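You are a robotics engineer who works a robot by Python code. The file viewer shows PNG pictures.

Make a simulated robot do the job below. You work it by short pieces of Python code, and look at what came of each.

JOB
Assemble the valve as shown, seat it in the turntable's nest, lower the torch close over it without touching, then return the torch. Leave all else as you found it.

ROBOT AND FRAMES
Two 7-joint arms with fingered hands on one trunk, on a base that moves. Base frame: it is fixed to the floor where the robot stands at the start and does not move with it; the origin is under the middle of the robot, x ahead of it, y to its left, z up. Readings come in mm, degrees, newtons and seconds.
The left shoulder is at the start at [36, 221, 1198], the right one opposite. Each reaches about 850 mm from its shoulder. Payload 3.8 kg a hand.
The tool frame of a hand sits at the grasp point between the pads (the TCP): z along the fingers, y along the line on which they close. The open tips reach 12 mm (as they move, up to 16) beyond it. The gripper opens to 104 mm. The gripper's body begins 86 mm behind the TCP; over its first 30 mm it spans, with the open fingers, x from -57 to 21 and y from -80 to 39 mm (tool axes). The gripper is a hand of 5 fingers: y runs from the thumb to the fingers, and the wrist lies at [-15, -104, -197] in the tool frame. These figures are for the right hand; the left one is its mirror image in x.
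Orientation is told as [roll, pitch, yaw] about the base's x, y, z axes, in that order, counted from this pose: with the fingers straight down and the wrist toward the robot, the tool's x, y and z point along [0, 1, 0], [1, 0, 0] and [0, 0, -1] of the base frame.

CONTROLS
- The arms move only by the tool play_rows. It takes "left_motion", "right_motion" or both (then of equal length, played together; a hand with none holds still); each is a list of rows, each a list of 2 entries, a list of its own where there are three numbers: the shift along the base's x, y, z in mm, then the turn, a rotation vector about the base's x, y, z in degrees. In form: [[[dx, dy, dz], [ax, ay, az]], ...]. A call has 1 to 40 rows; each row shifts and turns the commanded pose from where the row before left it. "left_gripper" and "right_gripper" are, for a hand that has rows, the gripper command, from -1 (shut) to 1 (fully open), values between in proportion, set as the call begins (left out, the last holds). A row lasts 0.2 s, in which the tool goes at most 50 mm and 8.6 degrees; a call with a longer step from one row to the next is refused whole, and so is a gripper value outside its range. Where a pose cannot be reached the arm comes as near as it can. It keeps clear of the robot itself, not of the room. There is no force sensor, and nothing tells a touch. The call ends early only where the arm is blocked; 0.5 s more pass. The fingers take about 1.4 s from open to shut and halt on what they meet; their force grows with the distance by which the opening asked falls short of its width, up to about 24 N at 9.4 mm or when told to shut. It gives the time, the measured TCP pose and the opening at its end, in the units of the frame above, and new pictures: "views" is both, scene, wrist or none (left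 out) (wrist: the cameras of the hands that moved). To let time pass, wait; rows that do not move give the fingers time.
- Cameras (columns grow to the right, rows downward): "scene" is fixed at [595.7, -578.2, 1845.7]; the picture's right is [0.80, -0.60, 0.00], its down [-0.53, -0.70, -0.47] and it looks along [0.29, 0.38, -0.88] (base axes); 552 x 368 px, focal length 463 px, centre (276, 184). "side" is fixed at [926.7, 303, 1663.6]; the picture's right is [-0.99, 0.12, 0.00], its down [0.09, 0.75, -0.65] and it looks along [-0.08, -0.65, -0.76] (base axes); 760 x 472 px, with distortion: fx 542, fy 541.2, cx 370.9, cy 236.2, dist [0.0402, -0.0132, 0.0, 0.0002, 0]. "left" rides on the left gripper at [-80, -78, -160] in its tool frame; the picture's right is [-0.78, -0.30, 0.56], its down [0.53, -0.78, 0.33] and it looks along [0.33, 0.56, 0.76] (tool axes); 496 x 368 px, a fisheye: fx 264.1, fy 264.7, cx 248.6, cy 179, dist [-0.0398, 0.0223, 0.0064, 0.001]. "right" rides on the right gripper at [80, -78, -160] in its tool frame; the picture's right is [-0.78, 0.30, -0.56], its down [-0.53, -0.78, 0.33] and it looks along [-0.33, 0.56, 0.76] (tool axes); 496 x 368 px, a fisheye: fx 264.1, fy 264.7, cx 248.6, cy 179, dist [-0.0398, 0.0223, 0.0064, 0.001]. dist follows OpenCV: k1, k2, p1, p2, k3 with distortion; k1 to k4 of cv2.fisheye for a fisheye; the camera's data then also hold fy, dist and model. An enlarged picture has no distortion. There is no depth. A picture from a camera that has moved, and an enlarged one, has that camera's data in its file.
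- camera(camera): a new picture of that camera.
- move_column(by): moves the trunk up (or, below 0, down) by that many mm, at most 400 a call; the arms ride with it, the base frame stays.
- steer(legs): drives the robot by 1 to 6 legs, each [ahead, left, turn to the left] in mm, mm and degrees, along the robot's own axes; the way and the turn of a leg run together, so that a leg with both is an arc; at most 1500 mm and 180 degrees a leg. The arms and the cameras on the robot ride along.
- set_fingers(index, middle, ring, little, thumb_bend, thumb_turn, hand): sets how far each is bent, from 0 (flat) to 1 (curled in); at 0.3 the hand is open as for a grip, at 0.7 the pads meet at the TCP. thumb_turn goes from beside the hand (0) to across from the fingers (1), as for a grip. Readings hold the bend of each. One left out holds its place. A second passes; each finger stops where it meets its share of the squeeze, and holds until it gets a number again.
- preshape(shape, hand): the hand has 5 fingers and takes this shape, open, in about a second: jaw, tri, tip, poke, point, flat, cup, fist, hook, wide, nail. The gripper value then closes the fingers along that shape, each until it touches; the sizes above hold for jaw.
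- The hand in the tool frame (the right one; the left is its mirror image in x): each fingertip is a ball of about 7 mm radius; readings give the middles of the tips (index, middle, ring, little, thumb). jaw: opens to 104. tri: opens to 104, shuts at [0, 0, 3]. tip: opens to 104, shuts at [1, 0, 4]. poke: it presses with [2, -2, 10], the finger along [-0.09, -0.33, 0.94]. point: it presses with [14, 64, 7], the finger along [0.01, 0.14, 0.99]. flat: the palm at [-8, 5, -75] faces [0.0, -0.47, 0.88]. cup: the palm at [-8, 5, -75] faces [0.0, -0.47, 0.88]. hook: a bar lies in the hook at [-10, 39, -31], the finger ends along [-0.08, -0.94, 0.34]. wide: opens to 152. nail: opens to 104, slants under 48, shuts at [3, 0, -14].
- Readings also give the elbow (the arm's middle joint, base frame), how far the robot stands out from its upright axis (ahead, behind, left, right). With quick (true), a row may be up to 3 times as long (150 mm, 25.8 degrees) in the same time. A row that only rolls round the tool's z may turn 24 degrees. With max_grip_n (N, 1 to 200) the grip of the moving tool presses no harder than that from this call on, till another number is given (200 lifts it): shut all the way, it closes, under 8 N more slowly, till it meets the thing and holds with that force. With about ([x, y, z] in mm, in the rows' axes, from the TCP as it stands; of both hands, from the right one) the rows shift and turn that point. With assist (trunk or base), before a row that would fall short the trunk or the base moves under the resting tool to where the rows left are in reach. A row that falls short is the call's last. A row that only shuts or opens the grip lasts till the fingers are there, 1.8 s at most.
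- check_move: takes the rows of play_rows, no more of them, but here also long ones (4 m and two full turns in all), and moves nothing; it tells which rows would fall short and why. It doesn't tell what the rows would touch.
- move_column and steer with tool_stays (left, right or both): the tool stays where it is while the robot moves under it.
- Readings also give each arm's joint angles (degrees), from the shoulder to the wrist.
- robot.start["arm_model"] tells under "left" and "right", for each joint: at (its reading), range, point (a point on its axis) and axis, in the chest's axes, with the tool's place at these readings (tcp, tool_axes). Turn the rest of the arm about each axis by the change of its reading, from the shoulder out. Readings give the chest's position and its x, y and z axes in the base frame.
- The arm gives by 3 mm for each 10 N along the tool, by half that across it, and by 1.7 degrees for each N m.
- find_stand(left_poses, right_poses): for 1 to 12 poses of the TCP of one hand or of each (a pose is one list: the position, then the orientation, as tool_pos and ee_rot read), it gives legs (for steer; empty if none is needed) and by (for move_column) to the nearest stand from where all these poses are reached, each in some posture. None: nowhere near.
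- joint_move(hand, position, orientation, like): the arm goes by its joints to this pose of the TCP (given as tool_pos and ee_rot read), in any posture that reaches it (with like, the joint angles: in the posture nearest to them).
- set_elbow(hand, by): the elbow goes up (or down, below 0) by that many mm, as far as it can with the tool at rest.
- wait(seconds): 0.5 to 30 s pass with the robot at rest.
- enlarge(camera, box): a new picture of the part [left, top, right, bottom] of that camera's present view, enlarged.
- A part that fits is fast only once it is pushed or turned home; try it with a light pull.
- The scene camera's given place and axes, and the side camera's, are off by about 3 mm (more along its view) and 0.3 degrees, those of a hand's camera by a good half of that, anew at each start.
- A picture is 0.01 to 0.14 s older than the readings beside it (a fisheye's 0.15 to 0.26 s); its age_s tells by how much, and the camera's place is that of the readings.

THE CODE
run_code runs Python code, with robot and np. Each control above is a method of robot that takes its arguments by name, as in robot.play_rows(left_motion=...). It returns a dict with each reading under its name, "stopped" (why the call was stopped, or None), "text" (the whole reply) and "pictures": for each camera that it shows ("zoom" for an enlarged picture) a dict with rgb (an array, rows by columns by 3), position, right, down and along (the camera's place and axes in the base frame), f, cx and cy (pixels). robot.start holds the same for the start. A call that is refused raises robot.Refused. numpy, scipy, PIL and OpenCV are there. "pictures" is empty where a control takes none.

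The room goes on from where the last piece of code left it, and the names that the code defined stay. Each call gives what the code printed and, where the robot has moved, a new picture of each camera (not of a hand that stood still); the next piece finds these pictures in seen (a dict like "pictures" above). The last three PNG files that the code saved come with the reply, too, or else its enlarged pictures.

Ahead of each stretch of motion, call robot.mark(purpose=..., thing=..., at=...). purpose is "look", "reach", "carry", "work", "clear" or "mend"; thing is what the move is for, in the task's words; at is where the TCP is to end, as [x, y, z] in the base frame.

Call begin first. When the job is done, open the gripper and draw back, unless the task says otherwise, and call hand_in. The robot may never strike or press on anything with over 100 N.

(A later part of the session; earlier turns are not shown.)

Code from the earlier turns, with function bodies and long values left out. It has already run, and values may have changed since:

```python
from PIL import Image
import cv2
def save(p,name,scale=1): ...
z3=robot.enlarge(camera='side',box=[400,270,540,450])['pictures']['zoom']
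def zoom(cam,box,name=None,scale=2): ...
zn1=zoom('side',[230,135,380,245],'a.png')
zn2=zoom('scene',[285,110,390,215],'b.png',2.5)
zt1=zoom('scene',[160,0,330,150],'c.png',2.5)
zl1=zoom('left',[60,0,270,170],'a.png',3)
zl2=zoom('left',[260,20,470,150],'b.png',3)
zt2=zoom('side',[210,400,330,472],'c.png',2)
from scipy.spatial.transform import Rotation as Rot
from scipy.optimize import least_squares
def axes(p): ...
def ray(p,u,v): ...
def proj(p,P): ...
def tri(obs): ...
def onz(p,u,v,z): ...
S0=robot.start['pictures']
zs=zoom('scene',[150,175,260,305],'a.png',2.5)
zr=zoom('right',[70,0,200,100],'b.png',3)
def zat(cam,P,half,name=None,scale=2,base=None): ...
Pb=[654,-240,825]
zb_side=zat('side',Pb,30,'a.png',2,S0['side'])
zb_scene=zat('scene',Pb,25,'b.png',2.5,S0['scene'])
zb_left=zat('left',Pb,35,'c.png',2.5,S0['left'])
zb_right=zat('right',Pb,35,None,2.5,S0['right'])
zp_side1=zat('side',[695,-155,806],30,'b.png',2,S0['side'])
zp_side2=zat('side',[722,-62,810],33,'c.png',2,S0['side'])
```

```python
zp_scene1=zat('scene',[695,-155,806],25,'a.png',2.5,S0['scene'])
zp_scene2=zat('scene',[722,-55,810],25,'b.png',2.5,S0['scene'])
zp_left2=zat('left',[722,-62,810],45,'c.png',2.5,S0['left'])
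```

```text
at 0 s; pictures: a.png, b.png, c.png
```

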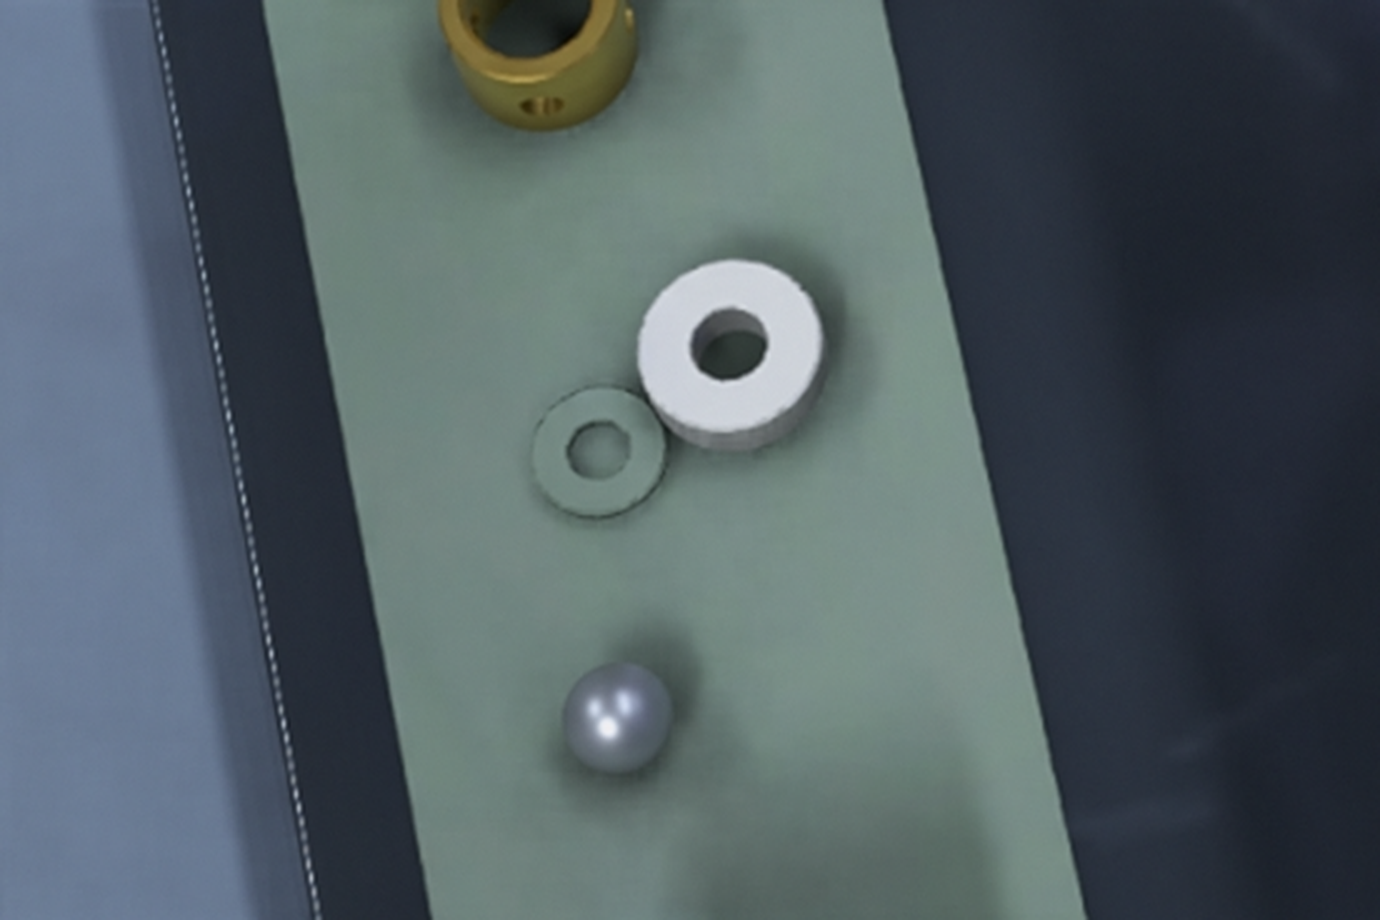

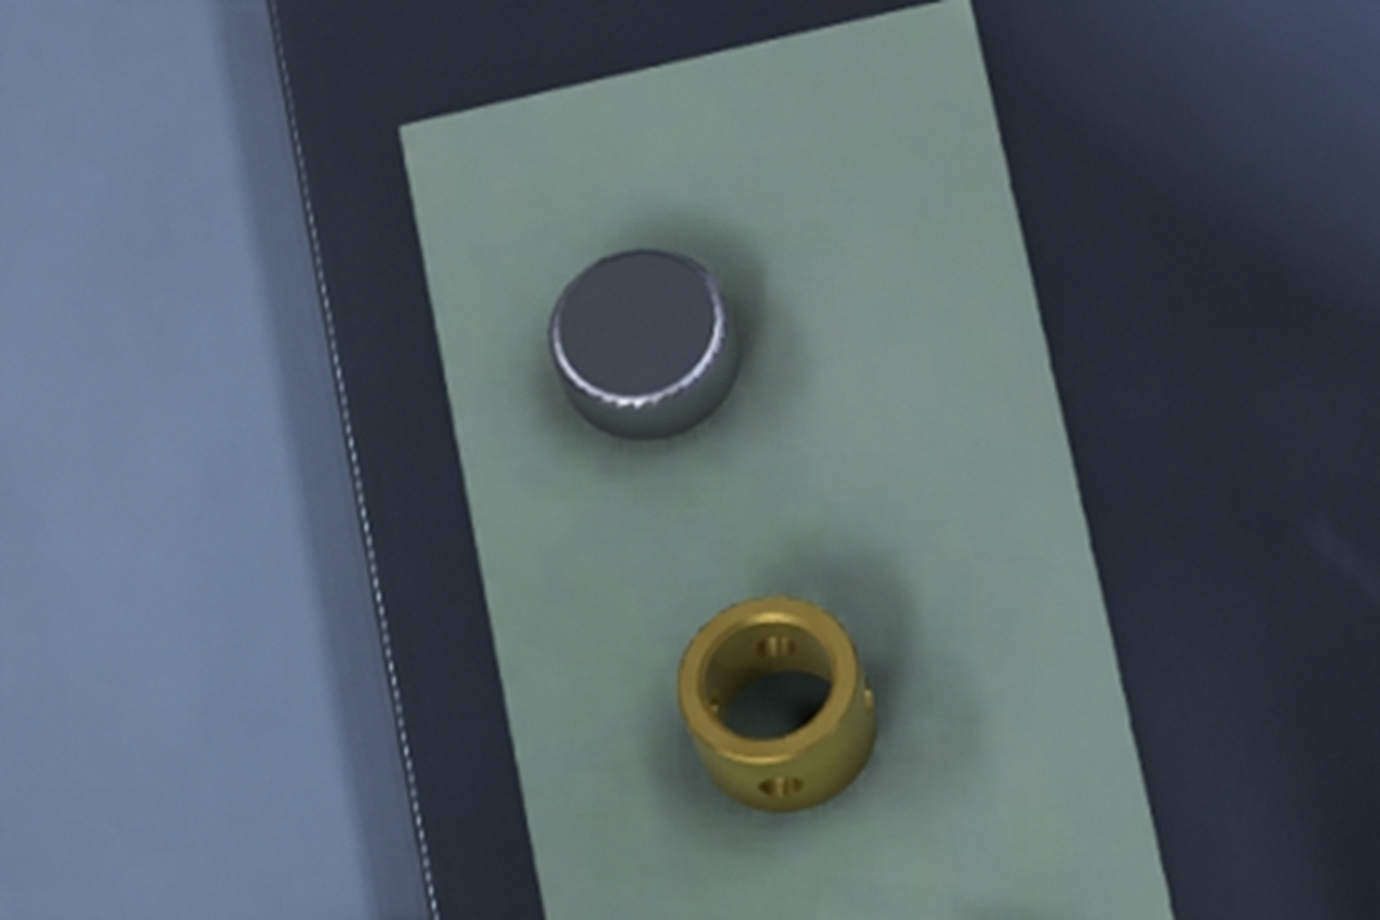

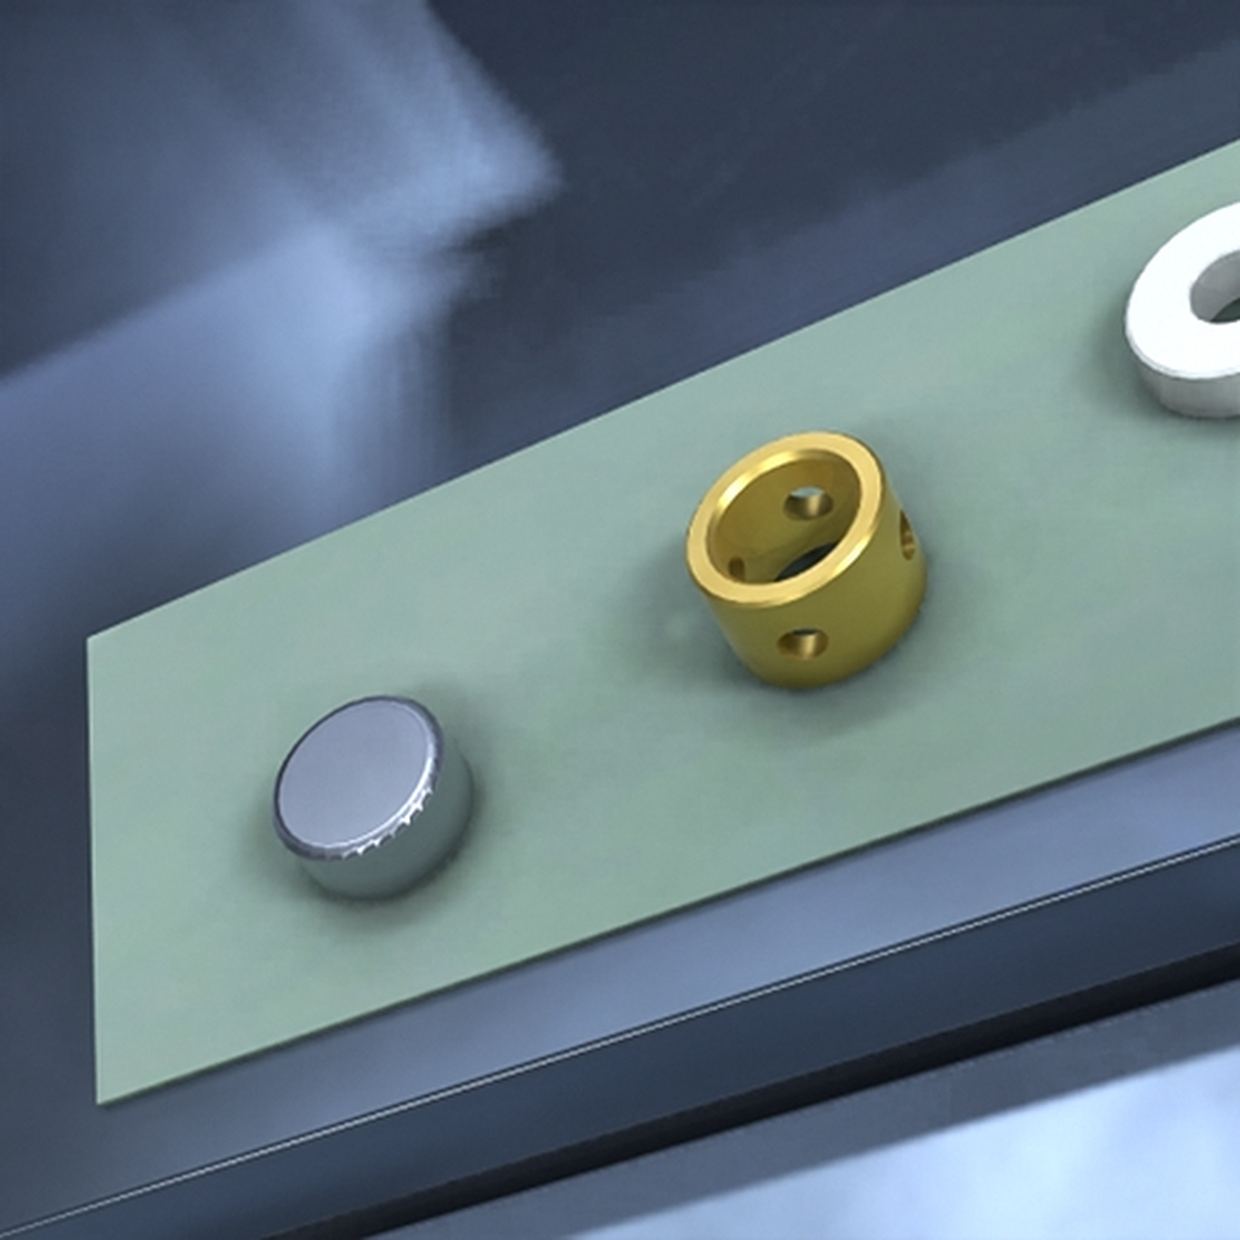

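```python
OBS=[]  # (point name, cam name, pic, u, v)
def add(n,cam,p,U,V,s): OBS.append((n,cam,p,U/s,V/s))
for n,l in dict(
 mat1=[('side',zb_side,395,262,2),('scene',zb_scene,1114,716,2.5),('left',zb_left,713,499,2.5),('right',zb_right,1088,1006,2.5)],
 mat2=[('side',zb_side,1041,397,2),('scene',zb_scene,475,884,2.5),('left',zb_left,943,890,2.5),('right',zb_right,628,1146,2.5)],
 mat3=[('side',z3,803,921,2),('scene',zp_scene2,399,127,2.5),('left',zp_left2,98,1103,2.5)],
 mat4=[('side',z3,541,854,2),('scene',zs,682,40,2.5),('left',zp_left2,87,638,2.5),('right',zr,431,12,3)],
 bore=[('side',zb_side,788.5,385,2),('scene',zb_scene,635,417,2.5),('left',zb_left,525,605,2.5),('right',zb_right,722,607,2.5)],
 ball=[('side',zp_side1,906,245,2),('scene',zp_scene1,617,717,2.5),('right',zb_right,325,434,2.5),('left',zl2,653,854,3)],
 seat=[('side',zp_side1,647,540,2),('scene',zp_scene1,730,344,2.5),('right',zb_right,259,123,2.5),('left',zl2,462,861,3)],
 cage=[('side',zp_side2,768,184,2),('scene',zp_scene2,770,678,2.5),('left',zp_left2,786,517,2.5),('right',zr,543,328,3)],
 cap=[('side',zp_side2,757,688,2),('scene',zp_scene2,637,324,2.5),('left',zp_left2,356,773,2.5),('right',zr,304,100,3)],
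 washer=[('side',zp_side1,822,549,2),('scene',zp_scene1,599,450,2.5),('right',zb_right,154,218,2.5),('left',zl2,504,912,3)],
 A_nf=[('side',zn1,666,410,2),('scene',zn2,633,272,2.5)],
 A_ff=[('side',zn1,375,567,2),('scene',zn2,711,61,2.5)],
 A_na=[('side',zn1,520,272,2),('scene',zn2,835,329,2.5)],
 A_fa=[('side',zn1,231,416,2),('scene',zn2,912,121,2.5)],
 B_na=[('side',zn1,721,191,2),('scene',zn2,778,494,2.5)],
 B_nf=[('side',zn1,866,324,2),('scene',zn2,573,431,2.5)],
 B_ff=[('side',zn1,1132,187,2),('scene',zn2,487,657,2.5)],
 B_fa=[('side',zn1,980,59,2),('scene',zn2,700,727,2.5)],
 s1=[('side',zn1,352,436,2),('scene',zn2,813,136,2.5)],
 s2=[('side',zn1,498,363,2),('scene',zn2,776,239,2.5)],
 s3=[('side',zn1,855,198,2),('scene',zn2,669,527,2.5)],
 s4=[('side',zn1,985,131,2),('scene',zn2,626,642,2.5)],
 r1_iA=[('side',zn1,705,505,2),('scene',zn2,594,303,2.5)],
 r1_oA=[('side',zn1,724,526,2),('scene',zn2,568,297,2.5)],
 r1_iB=[('side',zn1,890,403,2),('scene',zn2,538,447,2.5)],
 r1_oB=[('side',zn1,914,423,2),('scene',zn2,510,440,2.5)],
 ttip=[('side',zt2,586,321,2),('scene',zn2,313,183,2.5),('left',zl1,1290,566,3)],
 platec=[('scene',zt1,158,227,2.5)],
 ).items():
    if len(l)>1:
        for o in l: add(n,*o)
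R0=np.array([[0,1,0],[1,0,0],[0,0,-1.]]).T
def Rof(rpy): return Rot.from_euler('xyz',rpy,degrees=True).as_matrix()@R0
def rpyof(R): return Rot.from_matrix(R@R0.T).as_euler('xyz',degrees=True)
CAL={c:np.zeros(6) for c in('side','scene','left','right')}
def cor(p,cam,cal=None):
    c=(cal or CAL)[cam]; A=axes(p); q=dict(p)
    q['position']=np.array(p['position'])+A.T@c[:3]
    A2=Rot.from_rotvec(np.radians(c[3:])).as_matrix().T@A
    q['right'],q['down'],q['along']=A2; return q
def BA(OBS,extra=None,show=True,sig=0.25):
    names=list(dict.fromkeys(o[0] for o in OBS)); cams=list(CAL)
    X0=np.array([tri([(o[2],o[3],o[4]) for o in OBS if o[0]==n])[0] for n in names])
    pre=[]
    for n,cam,p,u,v in OBS:
        o,d=ray(p,u,v); A=axes(p); pre.append((names.index(n),cams.index(cam),o,A,A@d))
    def res(x):
        C=x[:24].reshape(4,6); X=x[24:].reshape(-1,3); Rs=[Rot.from_rotvec(np.radians(c[3:])).as_matrix() for c in C]
        r=[]
        for i,j,o,A,dc in pre:
            oo=o+A.T@C[j,:3]; d=A.T@(Rs[j]@dc); w=X[i]-oo; r+=list((w-d*(w@d))/sig)
        for j,c in enumerate(cams):
            s=np.array([2,2,4,.2,.2,.2]) if c in('side','scene') else np.array([1.2,1.2,2,.13,.13,.13])
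            r+=list(C[j]/s)
        P=dict(zip(names,X))
        if extra: r+=list(extra(P))
        return np.array(r)
    s=least_squares(res,np.r_[np.zeros(24),X0.ravel()],loss='soft_l1',f_scale=2)
    for j,c in enumerate(cams): CAL[c]=s.x[6*j:6*j+6]
    P=dict(zip(names,s.x[24:].reshape(-1,3)))
    if show:
        r=res(s.x)[:3*len(OBS)].reshape(-1,3)*sig
        for c in cams: print(c,CAL[c])
        for n in names: print(n,P[n],np.round([np.linalg.norm(r[k]) for k,o in enumerate(OBS) if o[0]==n],2))
    return P
def ex(P):
    z=[P['mat%d'%i][2] for i in (1,2,3,4)]
    z2=[P[k][2] for k in('A_nf','A_ff','A_na','A_fa','B_na','B_nf','B_ff','B_fa')]
    return np.r_[(z-np.mean(z))/0.15,(z2-np.mean(z2))/0.4]
PT=BA(OBS,ex)
```

```text
side [-0.25  1.3  -0.15  0.2   0.35  0.03]
scene [ 2.4   0.08  3.81 -0.04 -0.16  0.  ]
left [ 0.88  0.37 -3.71 -0.02 -0.   -0.01]
right [-0.31 -0.81 -1.21  0.07 -0.09  0.18]
mat1 [ 678.29 -291.58  806.1 ] [0.14 0.31 0.29 0.02]
mat2 [ 604.68 -261.86  806.12] [0.11 0.28 0.23 0.22]
mat3 [716.54  15.38 806.  ] [0.07 0.14 0.19]
mat4 [790.5  -14.42 805.99] [0.4  0.58 0.51 0.16]
bore [ 649.31 -239.09  848.94] [0.1  0.08 0.22 0.1 ]
ball [ 667.62 -180.36  813.08] [0.15 0.15 0.07 0.1 ]
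seat [ 706.35 -146.66  813.85] [0.03 0.04 0.05 0.03]
cage [710.76 -93.94 823.23] [0.13 0.27 0.07 0.2 ]
cap [725.23 -36.66 817.62] [0.11 0.12 0.11 0.09]
washer [ 685.5  -146.33  807.84] [0.05 0.05 0.03 0.1 ]
A_nf [ 960.06 -264.86 1134.6 ] [0.54 0.43]
A_ff [1007.66 -233.93 1135.11] [0.25 0.22]
A_na [ 983.49 -301.12 1135.36] [0.38 0.25]
A_fa [1031.21 -271.75 1135.32] [0.25 0.24]
B_na [ 949.25 -322.24 1132.51] [0.35 0.24]
B_nf [ 926.29 -285.49 1132.04] [0.27 0.25]
B_ff [ 878.64 -315.28 1131.97] [0.46 0.34]
B_fa [ 902.   -352.8  1132.25] [0.43 0.3 ]
s1 [1011.02 -262.62 1137.33] [0.11 0.11]
s2 [ 987.42 -277.49 1137.17] [0.04 0.04]
s3 [ 926.21 -315.46 1133.81] [0.07 0.07]
s4 [ 902.43 -330.35 1133.81] [0.22 0.22]
r1_iA [ 955.91 -258.64 1118.95] [0.11 0.11]
r1_oA [ 952.92 -253.87 1118.32] [0. 0.]
r1_iB [ 923.66 -279.02 1119.3 ] [0. 0.]
r1_oB [ 920.1  -274.04 1118.98] [0.14 0.14]
ttip [1056.08  -50.37  836.55] [0.17 0.22 0.42]
at 0 s; pictures: none, as the robot has not moved
```

```python
def ex(P):
    z=np.array([P['mat%d'%i][2] for i in (1,2,3,4)])
    z2=np.array([P[k][2] for k in('A_nf','A_ff','A_na','A_fa')]); z3_=np.array([P[k][2] for k in('B_na','B_nf','B_ff','B_fa')])
    return np.r_[(z-np.mean(z))/0.15,(z2-np.mean(z2))/0.4,(z3_-np.mean(z3_))/0.4]
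PT=BA(OBS,ex)
print(np.linalg.norm(PT['mat1']-PT['mat2']),np.linalg.norm(PT['mat3']-PT['mat4']),np.linalg.norm(PT['mat2']-PT['mat3']),np.linalg.norm(PT['mat1']-PT['mat4']))
print(robot.start['arm_model'])
```

```text
side [-0.4   0.32 -1.4   0.11  0.27  0.08]
scene [ 1.68 -0.11  2.37 -0.   -0.06 -0.08]
left [ 1.06  0.58 -2.61  0.04 -0.06 -0.05]
right [-0.33 -0.95 -0.57  0.07 -0.07  0.19]
mat1 [ 679.74 -291.61  804.85] [0.05 0.31 0.28 0.04]
mat2 [ 605.95 -261.82  804.85] [0.06 0.25 0.21 0.21]
mat3 [717.93  15.93 804.81] [0.07 0.12 0.18]
mat4 [792.12 -13.9  804.82] [0.48 0.48 0.54 0.15]
bore [ 650.6  -239.01  847.78] [0.14 0.05 0.24 0.1 ]
ball [ 668.98 -180.17  811.86] [0.14 0.14 0.06 0.09]
seat [ 707.78 -146.4   812.7 ] [0.03 0.04 0.05 0.03]
cage [712.15 -93.59 822.14] [0.13 0.27 0.05 0.2 ]
cap [726.63 -36.2  816.54] [0.13 0.13 0.09 0.09]
washer [ 686.9  -146.07  806.64] [0.05 0.04 0.04 0.11]
A_nf [ 961.23 -264.51 1135.62] [0.46 0.48]
A_ff [1008.91 -233.54 1136.04] [0.01 0.01]
A_na [ 984.77 -300.82 1136.14] [0.18 0.16]
A_fa [1032.53 -271.4  1136.19] [0.08 0.1 ]
B_na [ 950.7  -322.11 1132.28] [0.22 0.24]
B_nf [ 927.63 -285.29 1131.96] [0.12 0.12]
B_ff [ 879.92 -315.14 1131.77] [0.29 0.26]
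B_fa [ 903.37 -352.72 1131.96] [0.28 0.28]
s1 [1012.38 -262.31 1137.87] [0.1 0.1]
s2 [ 988.76 -277.21 1137.63] [0.06 0.06]
s3 [ 927.51 -315.25 1134.06] [0.07 0.07]
s4 [ 903.71 -330.17 1133.99] [0.23 0.23]
r1_iA [ 957.24 -258.35 1119.31] [0.1 0.1]
r1_oA [ 954.24 -253.58 1118.68] [0.02 0.02]
r1_iB [ 924.96 -278.78 1119.56] [0.02 0.02]
r1_oB [ 921.39 -273.79 1119.24] [0.12 0.12]
ttip [1058.17  -49.82  836.13] [0.1  0.31 0.42]
79.57046996896932 79.96282285061062 299.4798601887444 299.58553139719595
{'left': {'at': [40.0, 6.24, -36.45, 103.8, 3.76, -98.34, 37.29], 'range': [[-66.0, 170.0], [-23.0, 147.0], [-147.0, 147.0], [2.0, 144.0], [-164.0, 164.0], [-115.0, 115.0], [-172.0, 172.0]], 'point': [[39.7, 152.2, 0.2], [39.7, 221.2, 0.2], [95.7, 230.7, -66.5], [245.8, 235.5, -208.3], [319.9, 171.5, -160.1], [428.3, 37.8, -18.3], [465.2, 37.8, -59.0]], 'axis': [[0.0, -1.0, 0.0001], [0.7659, 0.0001, 0.6429], [-0.6391, -0.1086, 0.7614], [-0.3988, -0.7997, -0.4489], [-0.4861, 0.5994, -0.6359], [-0.449, -0.7956, -0.4067], [-0.6713, 0.0, 0.7412]], 'slides': [False, False, False, False, False, False, False], 'tcp': [550.1, 22.8, -205.3], 'tool_axes': [[-0.0001, 1.0, 0.0], [0.9959, 0.0001, 0.09], [0.09, 0.0, -0.9959]]}, 'right': {'at': [-3.98, 146.35, -34.04, 122.23, 57.34, 5.82, 76.61], 'range': [[-66.0, 170.0], [-23.0, 147.0], [-147.0, 147.0], [2.0, 144.0], [-164.0, 164.0], [-115.0, 115.0], [-172.0, 172.0]], 'point': [[39.7, -152.0, 0.3], [39.7, -221.0, 0.3], [44.8, -269.5, 73.0], [80.4, -396.6, 231.9], [162.8, -428.1, 167.9], [307.9, -450.2, -0.1], [344.8, -450.2, -40.8]], 'axis': [[0.0, -1.0, 0.0001], [-0.9976, 0.0, 0.0691], [0.0576, -0.554, 0.8305], [0.5902, 0.6899, 0.4193], [0.6505, -0.0988, -0.7531], [0.721, -0.2315, 0.6531], [0.6714, -0.0001, -0.7411]], 'slides': [False, False,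 False, False, False, False, False], 'tcp': [429.6, -435.2, -187.1], 'tool_axes': [[0.0, 1.0, -0.0001], [0.9959, 0.0, 0.0901], [0.0901, -0.0001, -0.9959]]}}
at 0 s; pictures: none, as the robot has not moved
```

```python
from scipy.ndimage import map_coordinates, gaussian_filter
def circ(c,r,n=72,R=np.eye(3)):
    t=np.linspace(0,2*np.pi,n+1); return np.array(c)+ (np.c_[r*np.cos(t),r*np.sin(t),0*t])@R.T
def rrect(c,w,h,ang,rc=3):
    pts=[]
    for k,(sx,sy) in enumerate([(1,1),(-1,1),(-1,-1),(1,-1)]):
        for t in np.linspace(k*np.pi/2,(k+1)*np.pi/2,6): pts.append([sx*(w/2-rc)+rc*np.cos(t),sy*(h/2-rc)+rc*np.sin(t),0])
    pts.append(pts[0]); return np.array(c)+np.array(pts)@Rot.from_euler('z',ang,degrees=True).as_matrix().T
def draw(p,cam,lines,name=None,scale=2,crop=None,gamma=1,pts=()):
    q=cor(p,cam) if cam else p
    rgb=p['rgb'] if gamma==1 else (255*(p['rgb']/255.)**gamma).astype(np.uint8)
    im=np.array(Image.fromarray(rgb).resize((int(p['rgb'].shape[1]*scale),int(p['rgb'].shape[0]*scale)),Image.LANCZOS))
    cols=[(255,0,0),(0,255,0),(255,255,0),(0,255,255),(255,0,255),(255,128,0)]
    for i,L in enumerate(lines):
        uv=(proj(q,L)*scale-0.5)*16
        cv2.polylines(im,[np.round(uv).astype(np.int32)],False,cols[i%6],1,cv2.LINE_AA,4)
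    for P in pts:
        u,v=proj(q,P)[0]*scale; cv2.drawMarker(im,(int(u),int(v)),(255,0,0),cv2.MARKER_CROSS,12,1)
    if crop: im=im[crop[1]:crop[3],crop[0]:crop[2]]
    if name: Image.fromarray(im).save(name)
    return im
def radial_edge(p,cam,c,rlo,rhi,ang=None,n=90):
    q=cor(p,cam); g=gaussian_filter(p['rgb'].astype(float),(0.7,0.7,0)); rs=np.arange(rlo,rhi,0.03); out=[]
    for t in (np.radians(ang) if ang is not None else np.linspace(0,2*np.pi,n,endpoint=False)):
        P=np.array(c)+np.c_[rs*np.cos(t),rs*np.sin(t),0*rs]; uv=proj(q,P)-0.5
        prof=np.stack([map_coordinates(g[...,k],[uv[:,1],uv[:,0]],order=3,prefilter=False) for k in range(3)],1)
        d=np.linalg.norm(np.gradient(prof,axis=0),axis=1); i=np.argmax(d); out.append([*P[i],d[i]])
    return np.array(out)
def fitc(E,c):
    s=least_squares(lambda x:np.hypot(E[:,0]-x[0],E[:,1]-x[1])-x[2],[c[0],c[1],12],loss='cauchy',f_scale=0.1); return s.x,np.median(abs(s.fun))
for nm,p,cam,lo,hi in [('bore',zb_side,'side',12.9,14.5),('bore',zb_scene,'scene',12.9,14.5),('bore',zb_left,'left',12.9,14.5),('seat',zp_side1,'side',11,13),('seat',zp_scene1,'scene',11,13),('seat',zp_side1,'side',4,6),('cage',zp_side2,'side',10.5,13),('cap',zp_side2,'side',10,13)]:
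    print(nm,cam,fitc(radial_edge(p,cam,PT[nm],lo,hi),PT[nm]))
zm=PT['mat1'][2]
b=PT['bore']
L=[circ(b,13.5),circ(b-[0,0,1],12.5),rrect(b-[0,0,.5],34,34,68),rrect([b[0],b[1],zm],34,34,68),circ(b-[0,0,34],12.5)]
i1=draw(zb_side,'side',L,None,3,[750,300,1550,1150],0.7); i2=draw(zb_scene,'scene',L,None,4,[650,300,1450,1150],0.6)
Image.fromarray(np.hstack([i1,i2])).save('a.png')
def cyl(n,r): c=PT[n]; return [circ(c-[0,0,.5],r),circ([c[0],c[1],zm+.5],r)]
i1=draw(zp_side1,'side',cyl('seat',12)+[circ(PT['ball'],7,R=axes(zp_side1).T)],None,3,[700,200,1500,1300]); i2=draw(zp_side2,'side',cyl('cage',12)+cyl('cap',12),None,3,[750,130,1550,1230])
Image.fromarray(np.hstack([i1,i2])).save('b.png')
```

```text
bore side (array([ 650.73, -238.85,   13.43]), np.float64(0.01749006092717842))
bore scene (array([ 650.58, -238.98,   13.38]), np.float64(0.031270506802372644))
bore left (array([ 650.9 , -238.93,   13.45]), np.float64(0.029092442617060676))
seat side (array([ 707.91, -146.04,   11.92]), np.float64(0.027185256090756837))
seat scene (array([ 707.6 , -146.6 ,   11.86]), np.float64(0.04075797360186151))
seat side (array([ 707.82, -146.21,    5.01]), np.float64(0.02108821992111265))
cage side (array([712.11, -93.55,  11.47]), np.float64(0.017704503621400747))
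cap side (array([726.57, -35.99,  11.24]), np.float64(0.07229139592126987))
at 0 s; pictures: a.png, b.png
```

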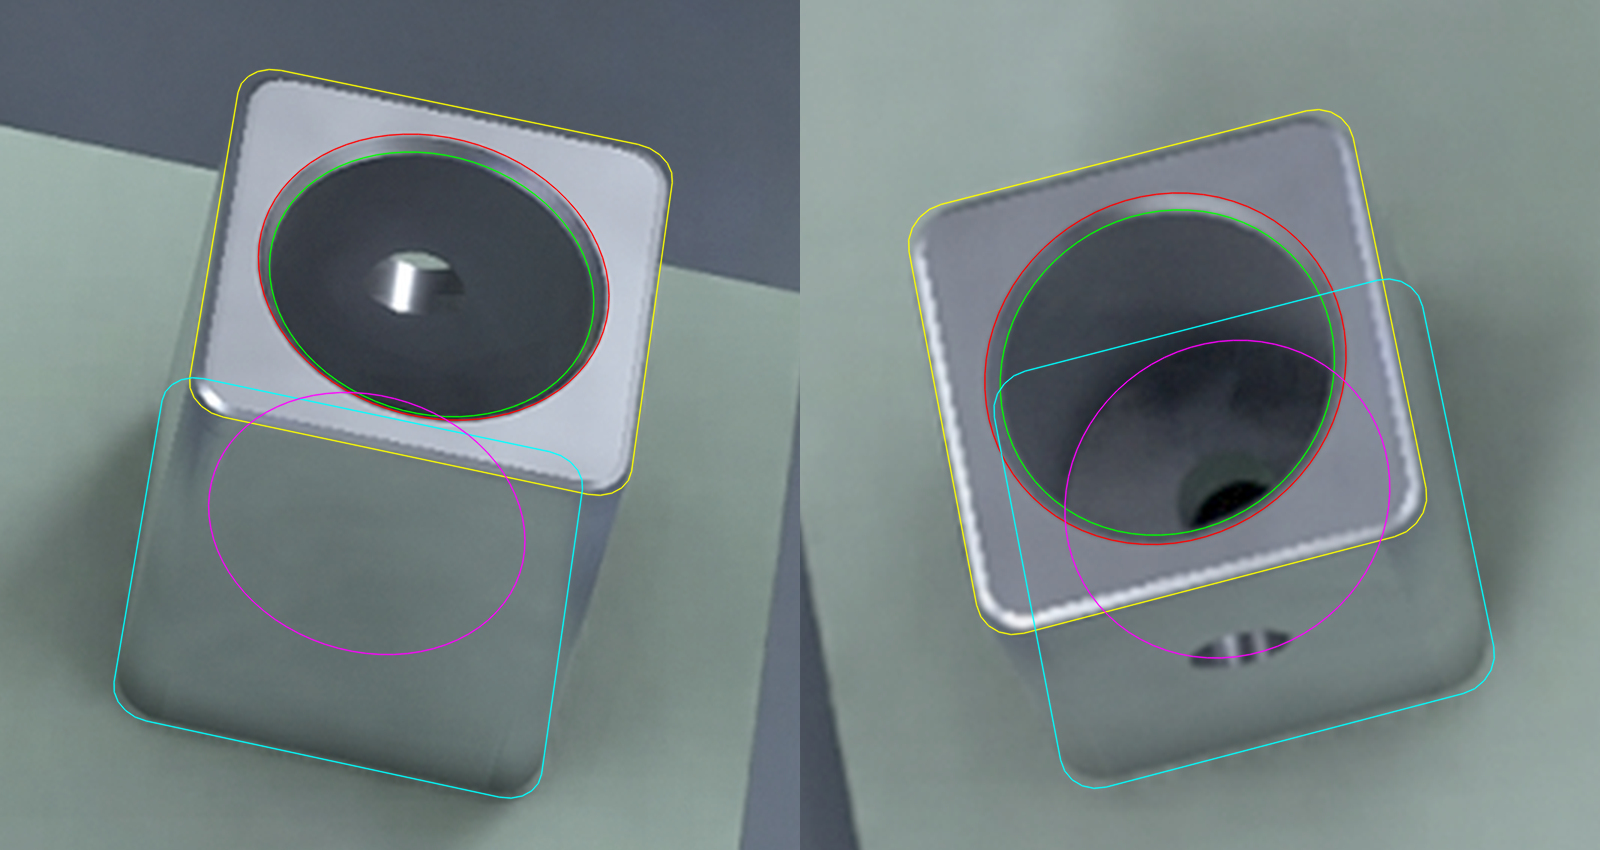

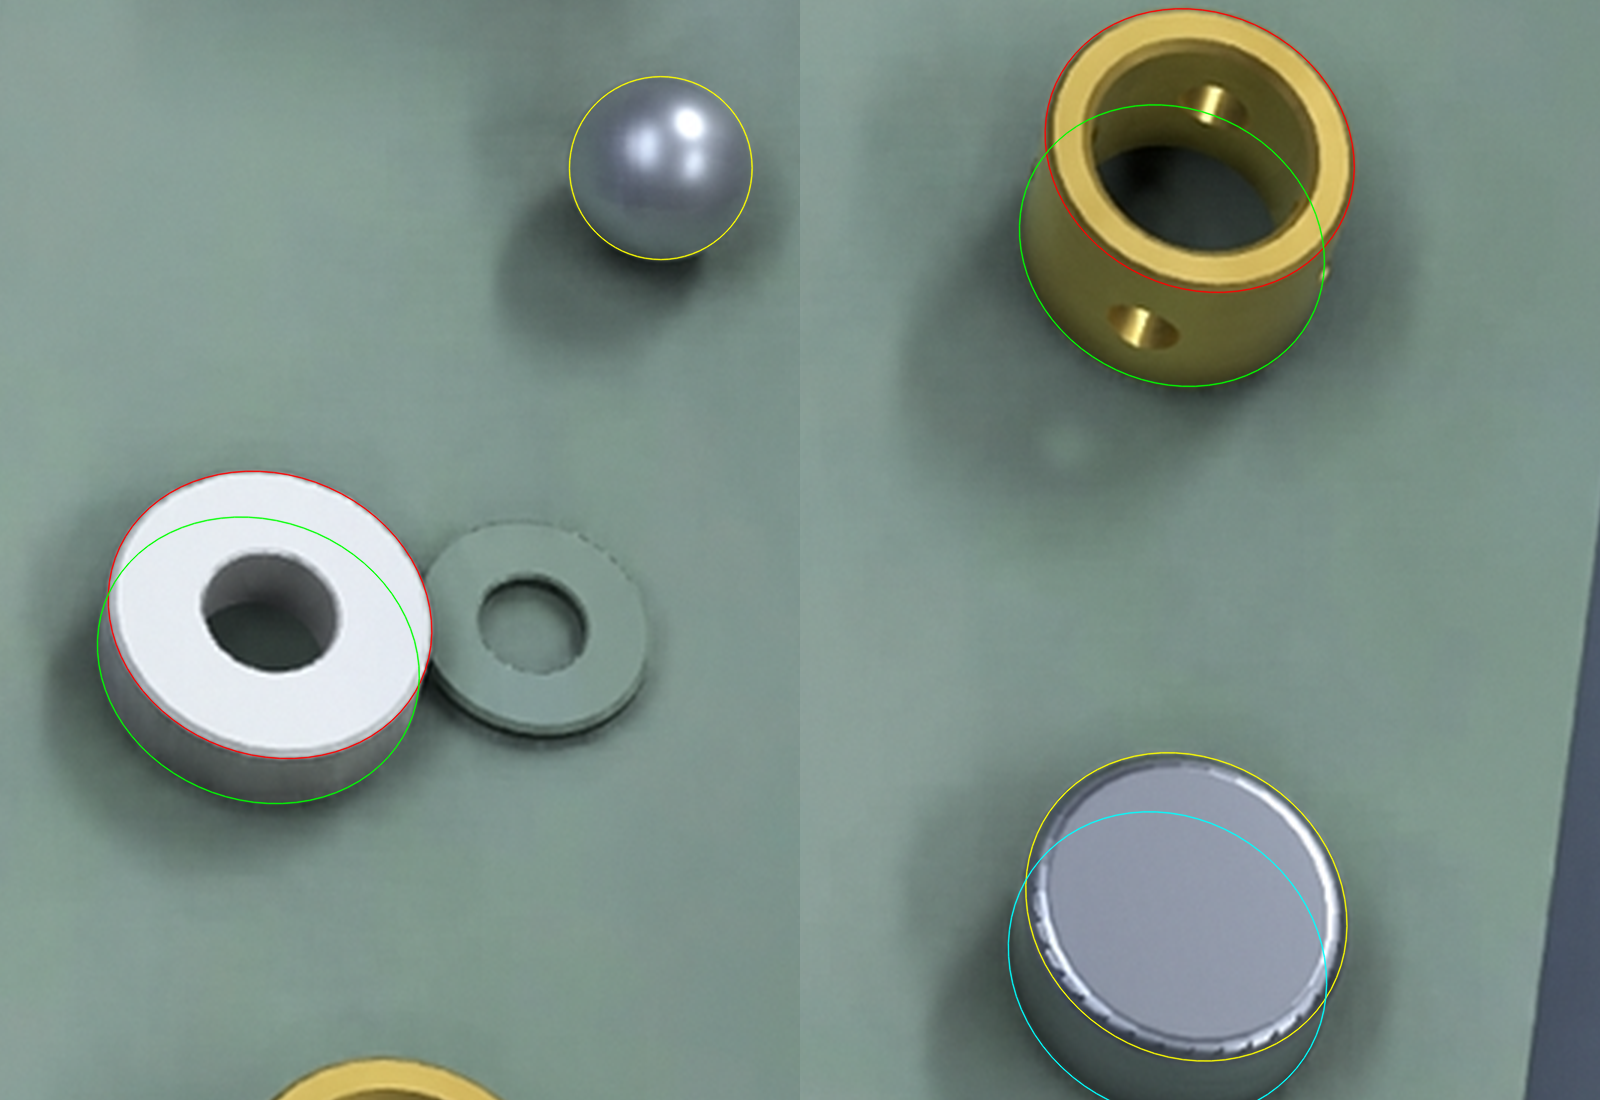

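```python
Pn=[956,-293,1115]
zn_side=zat('side',Pn,28,'a.png',2,S0['side'])
zn_scene=zat('scene',Pn,25,None,2.5,S0['scene'])
draw(zn_scene,'scene',[],'b.png',2.5,gamma=2.5)
def T(*obs):
    return tri([(cor(p,c),U/s,V/s) for c,p,U,V,s in obs])
def Z(c,p,U,V,s,z): return onz(cor(p,c),U/s,V/s,z)
```

```text
at 0 s; pictures: a.png, b.png
```

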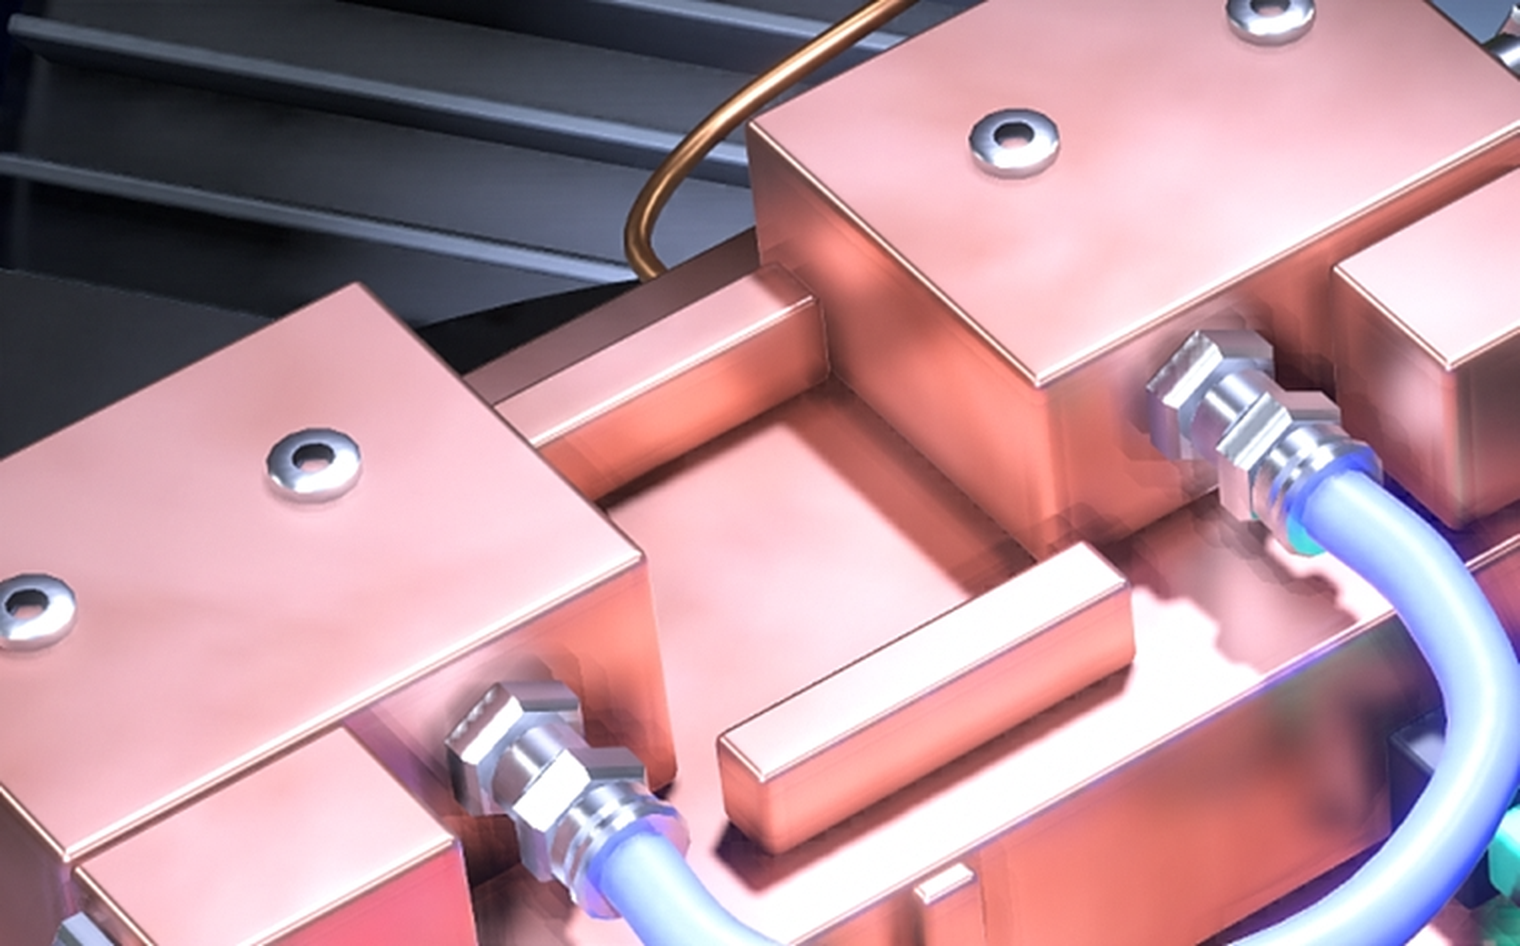

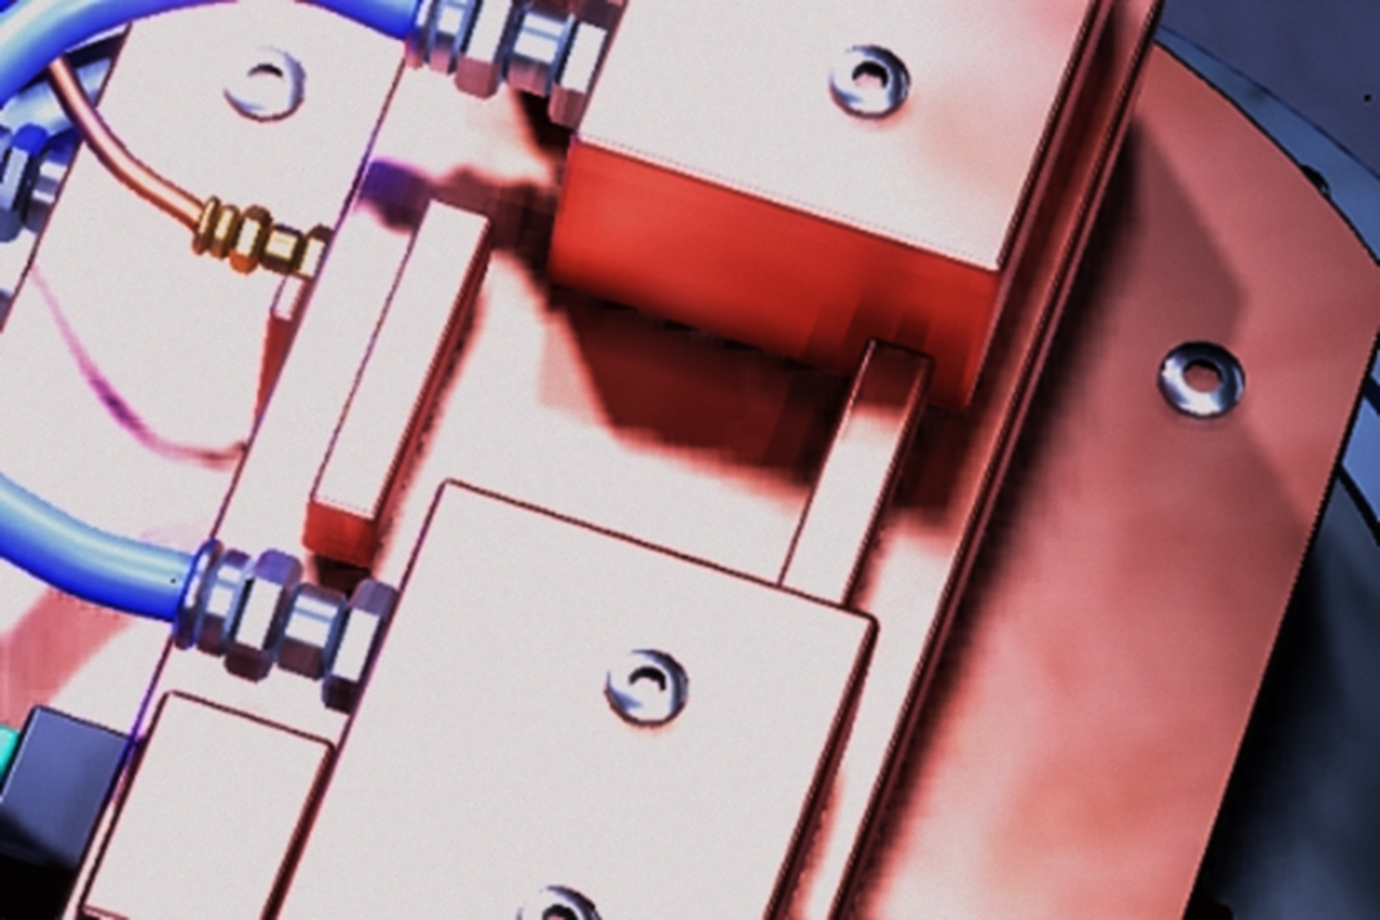

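```python
N={}
N['A_nf']=T(('side',zn_side,643,553,2),('scene',zn_scene,577,138,2.5))
N['A_na']=T(('side',zn_side,359,282,2),('scene',zn_scene,1000,270,2.5))
N['B_nf']=T(('side',zn_side,1038,389,2),('scene',zn_scene,446,480,2.5))
N['B_na']=T(('side',zn_side,748,123,2),('scene',zn_scene,878,620,2.5))
N['r1iA']=T(('side',zn_side,718,736,2),('scene',zn_scene,491,218,2.5))
N['r1oA']=T(('side',zn_side,763,783,2),('scene',zn_scene,431,200,2.5))
N['r1iB']=T(('side',zn_side,1083,540,2),('scene',zn_scene,376,519,2.5))
N['r1oB']=T(('side',zn_side,1130,584,2),('scene',zn_scene,311,499,2.5))
N['r1oB_bot']=T(('side',zn_side,1137,660,2),('scene',zn_scene,305,545,2.5))
N['A_nf_bot']=T(('side',zn_side,676,782,2),('scene',zn_scene,549,279,2.5))
zr_=N['r1iA'][0][2]
N['r2iB']=(Z('side',zn_side,818,297,2,zr_),0); N['r2oB']=(Z('side',zn_side,771,258,2,zr_),0)
N['r2iA']=(Z('scene',zn_scene,872,339,2.5,zr_),0); N['r2oA']=(Z('scene',zn_scene,933,358,2.5,zr_),0)
an=np.radians(32.2); eu=np.array([np.cos(an),np.sin(an),0]); ev=np.array([-np.sin(an),np.cos(an),0]); O=np.array([956,-293,0])
for k,(P,e) in N.items(): print(k,P,e,'uv',round((P-O)@eu,1),round((P-O)@ev,1))
zt_s=zoom('scene',[175,20,265,95],'a.png',2.5)
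zt_s2=zoom('scene',[215,80,305,145],'b.png',2.5)
zt_l=zoom('left',[115,65,190,145],'c.png',3)
```

```text
A_nf [ 961.8  -264.23 1135.93] [0.03, 0.03] uv 20.2 21.3
A_na [ 984.88 -301.24 1135.96] [0.07, 0.07] uv 20.0 -22.4
B_nf [ 927.78 -285.1  1131.67] [0.12, 0.12] uv -19.7 21.7
B_na [ 950.91 -322.62 1131.93] [0.06, 0.06] uv -20.1 -22.3
r1iA [ 957.32 -258.91 1119.1 ] [0.05, 0.05] uv 19.3 28.1
r1oA [ 953.95 -253.35 1118.63] [0.1, 0.1] uv 19.4 34.6
r1iB [ 925.16 -279.22 1119.12] [0.12, 0.12] uv -18.8 28.1
r1oB [ 921.54 -273.45 1118.92] [0.16, 0.16] uv -18.7 34.9
r1oB_bot [ 921.59 -273.44 1109.9 ] [0.24, 0.24] uv -18.7 34.9
A_nf_bot [ 961.86 -263.86 1109.41] [0.16, 0.16] uv 20.5 21.5
r2iB [ 946.28 -313.41 1119.1 ] 0 uv -19.1 -12.1
r2oB [ 950.18 -319.12 1119.1 ] 0 uv -18.8 -19.0
r2iA [ 978.47 -293.05 1119.1 ] 0 uv 19.0 -12.0
r2oA [ 981.86 -298.43 1119.1 ] 0 uv 19.0 -18.4
at 0 s; pictures: a.png, b.png, c.png
```

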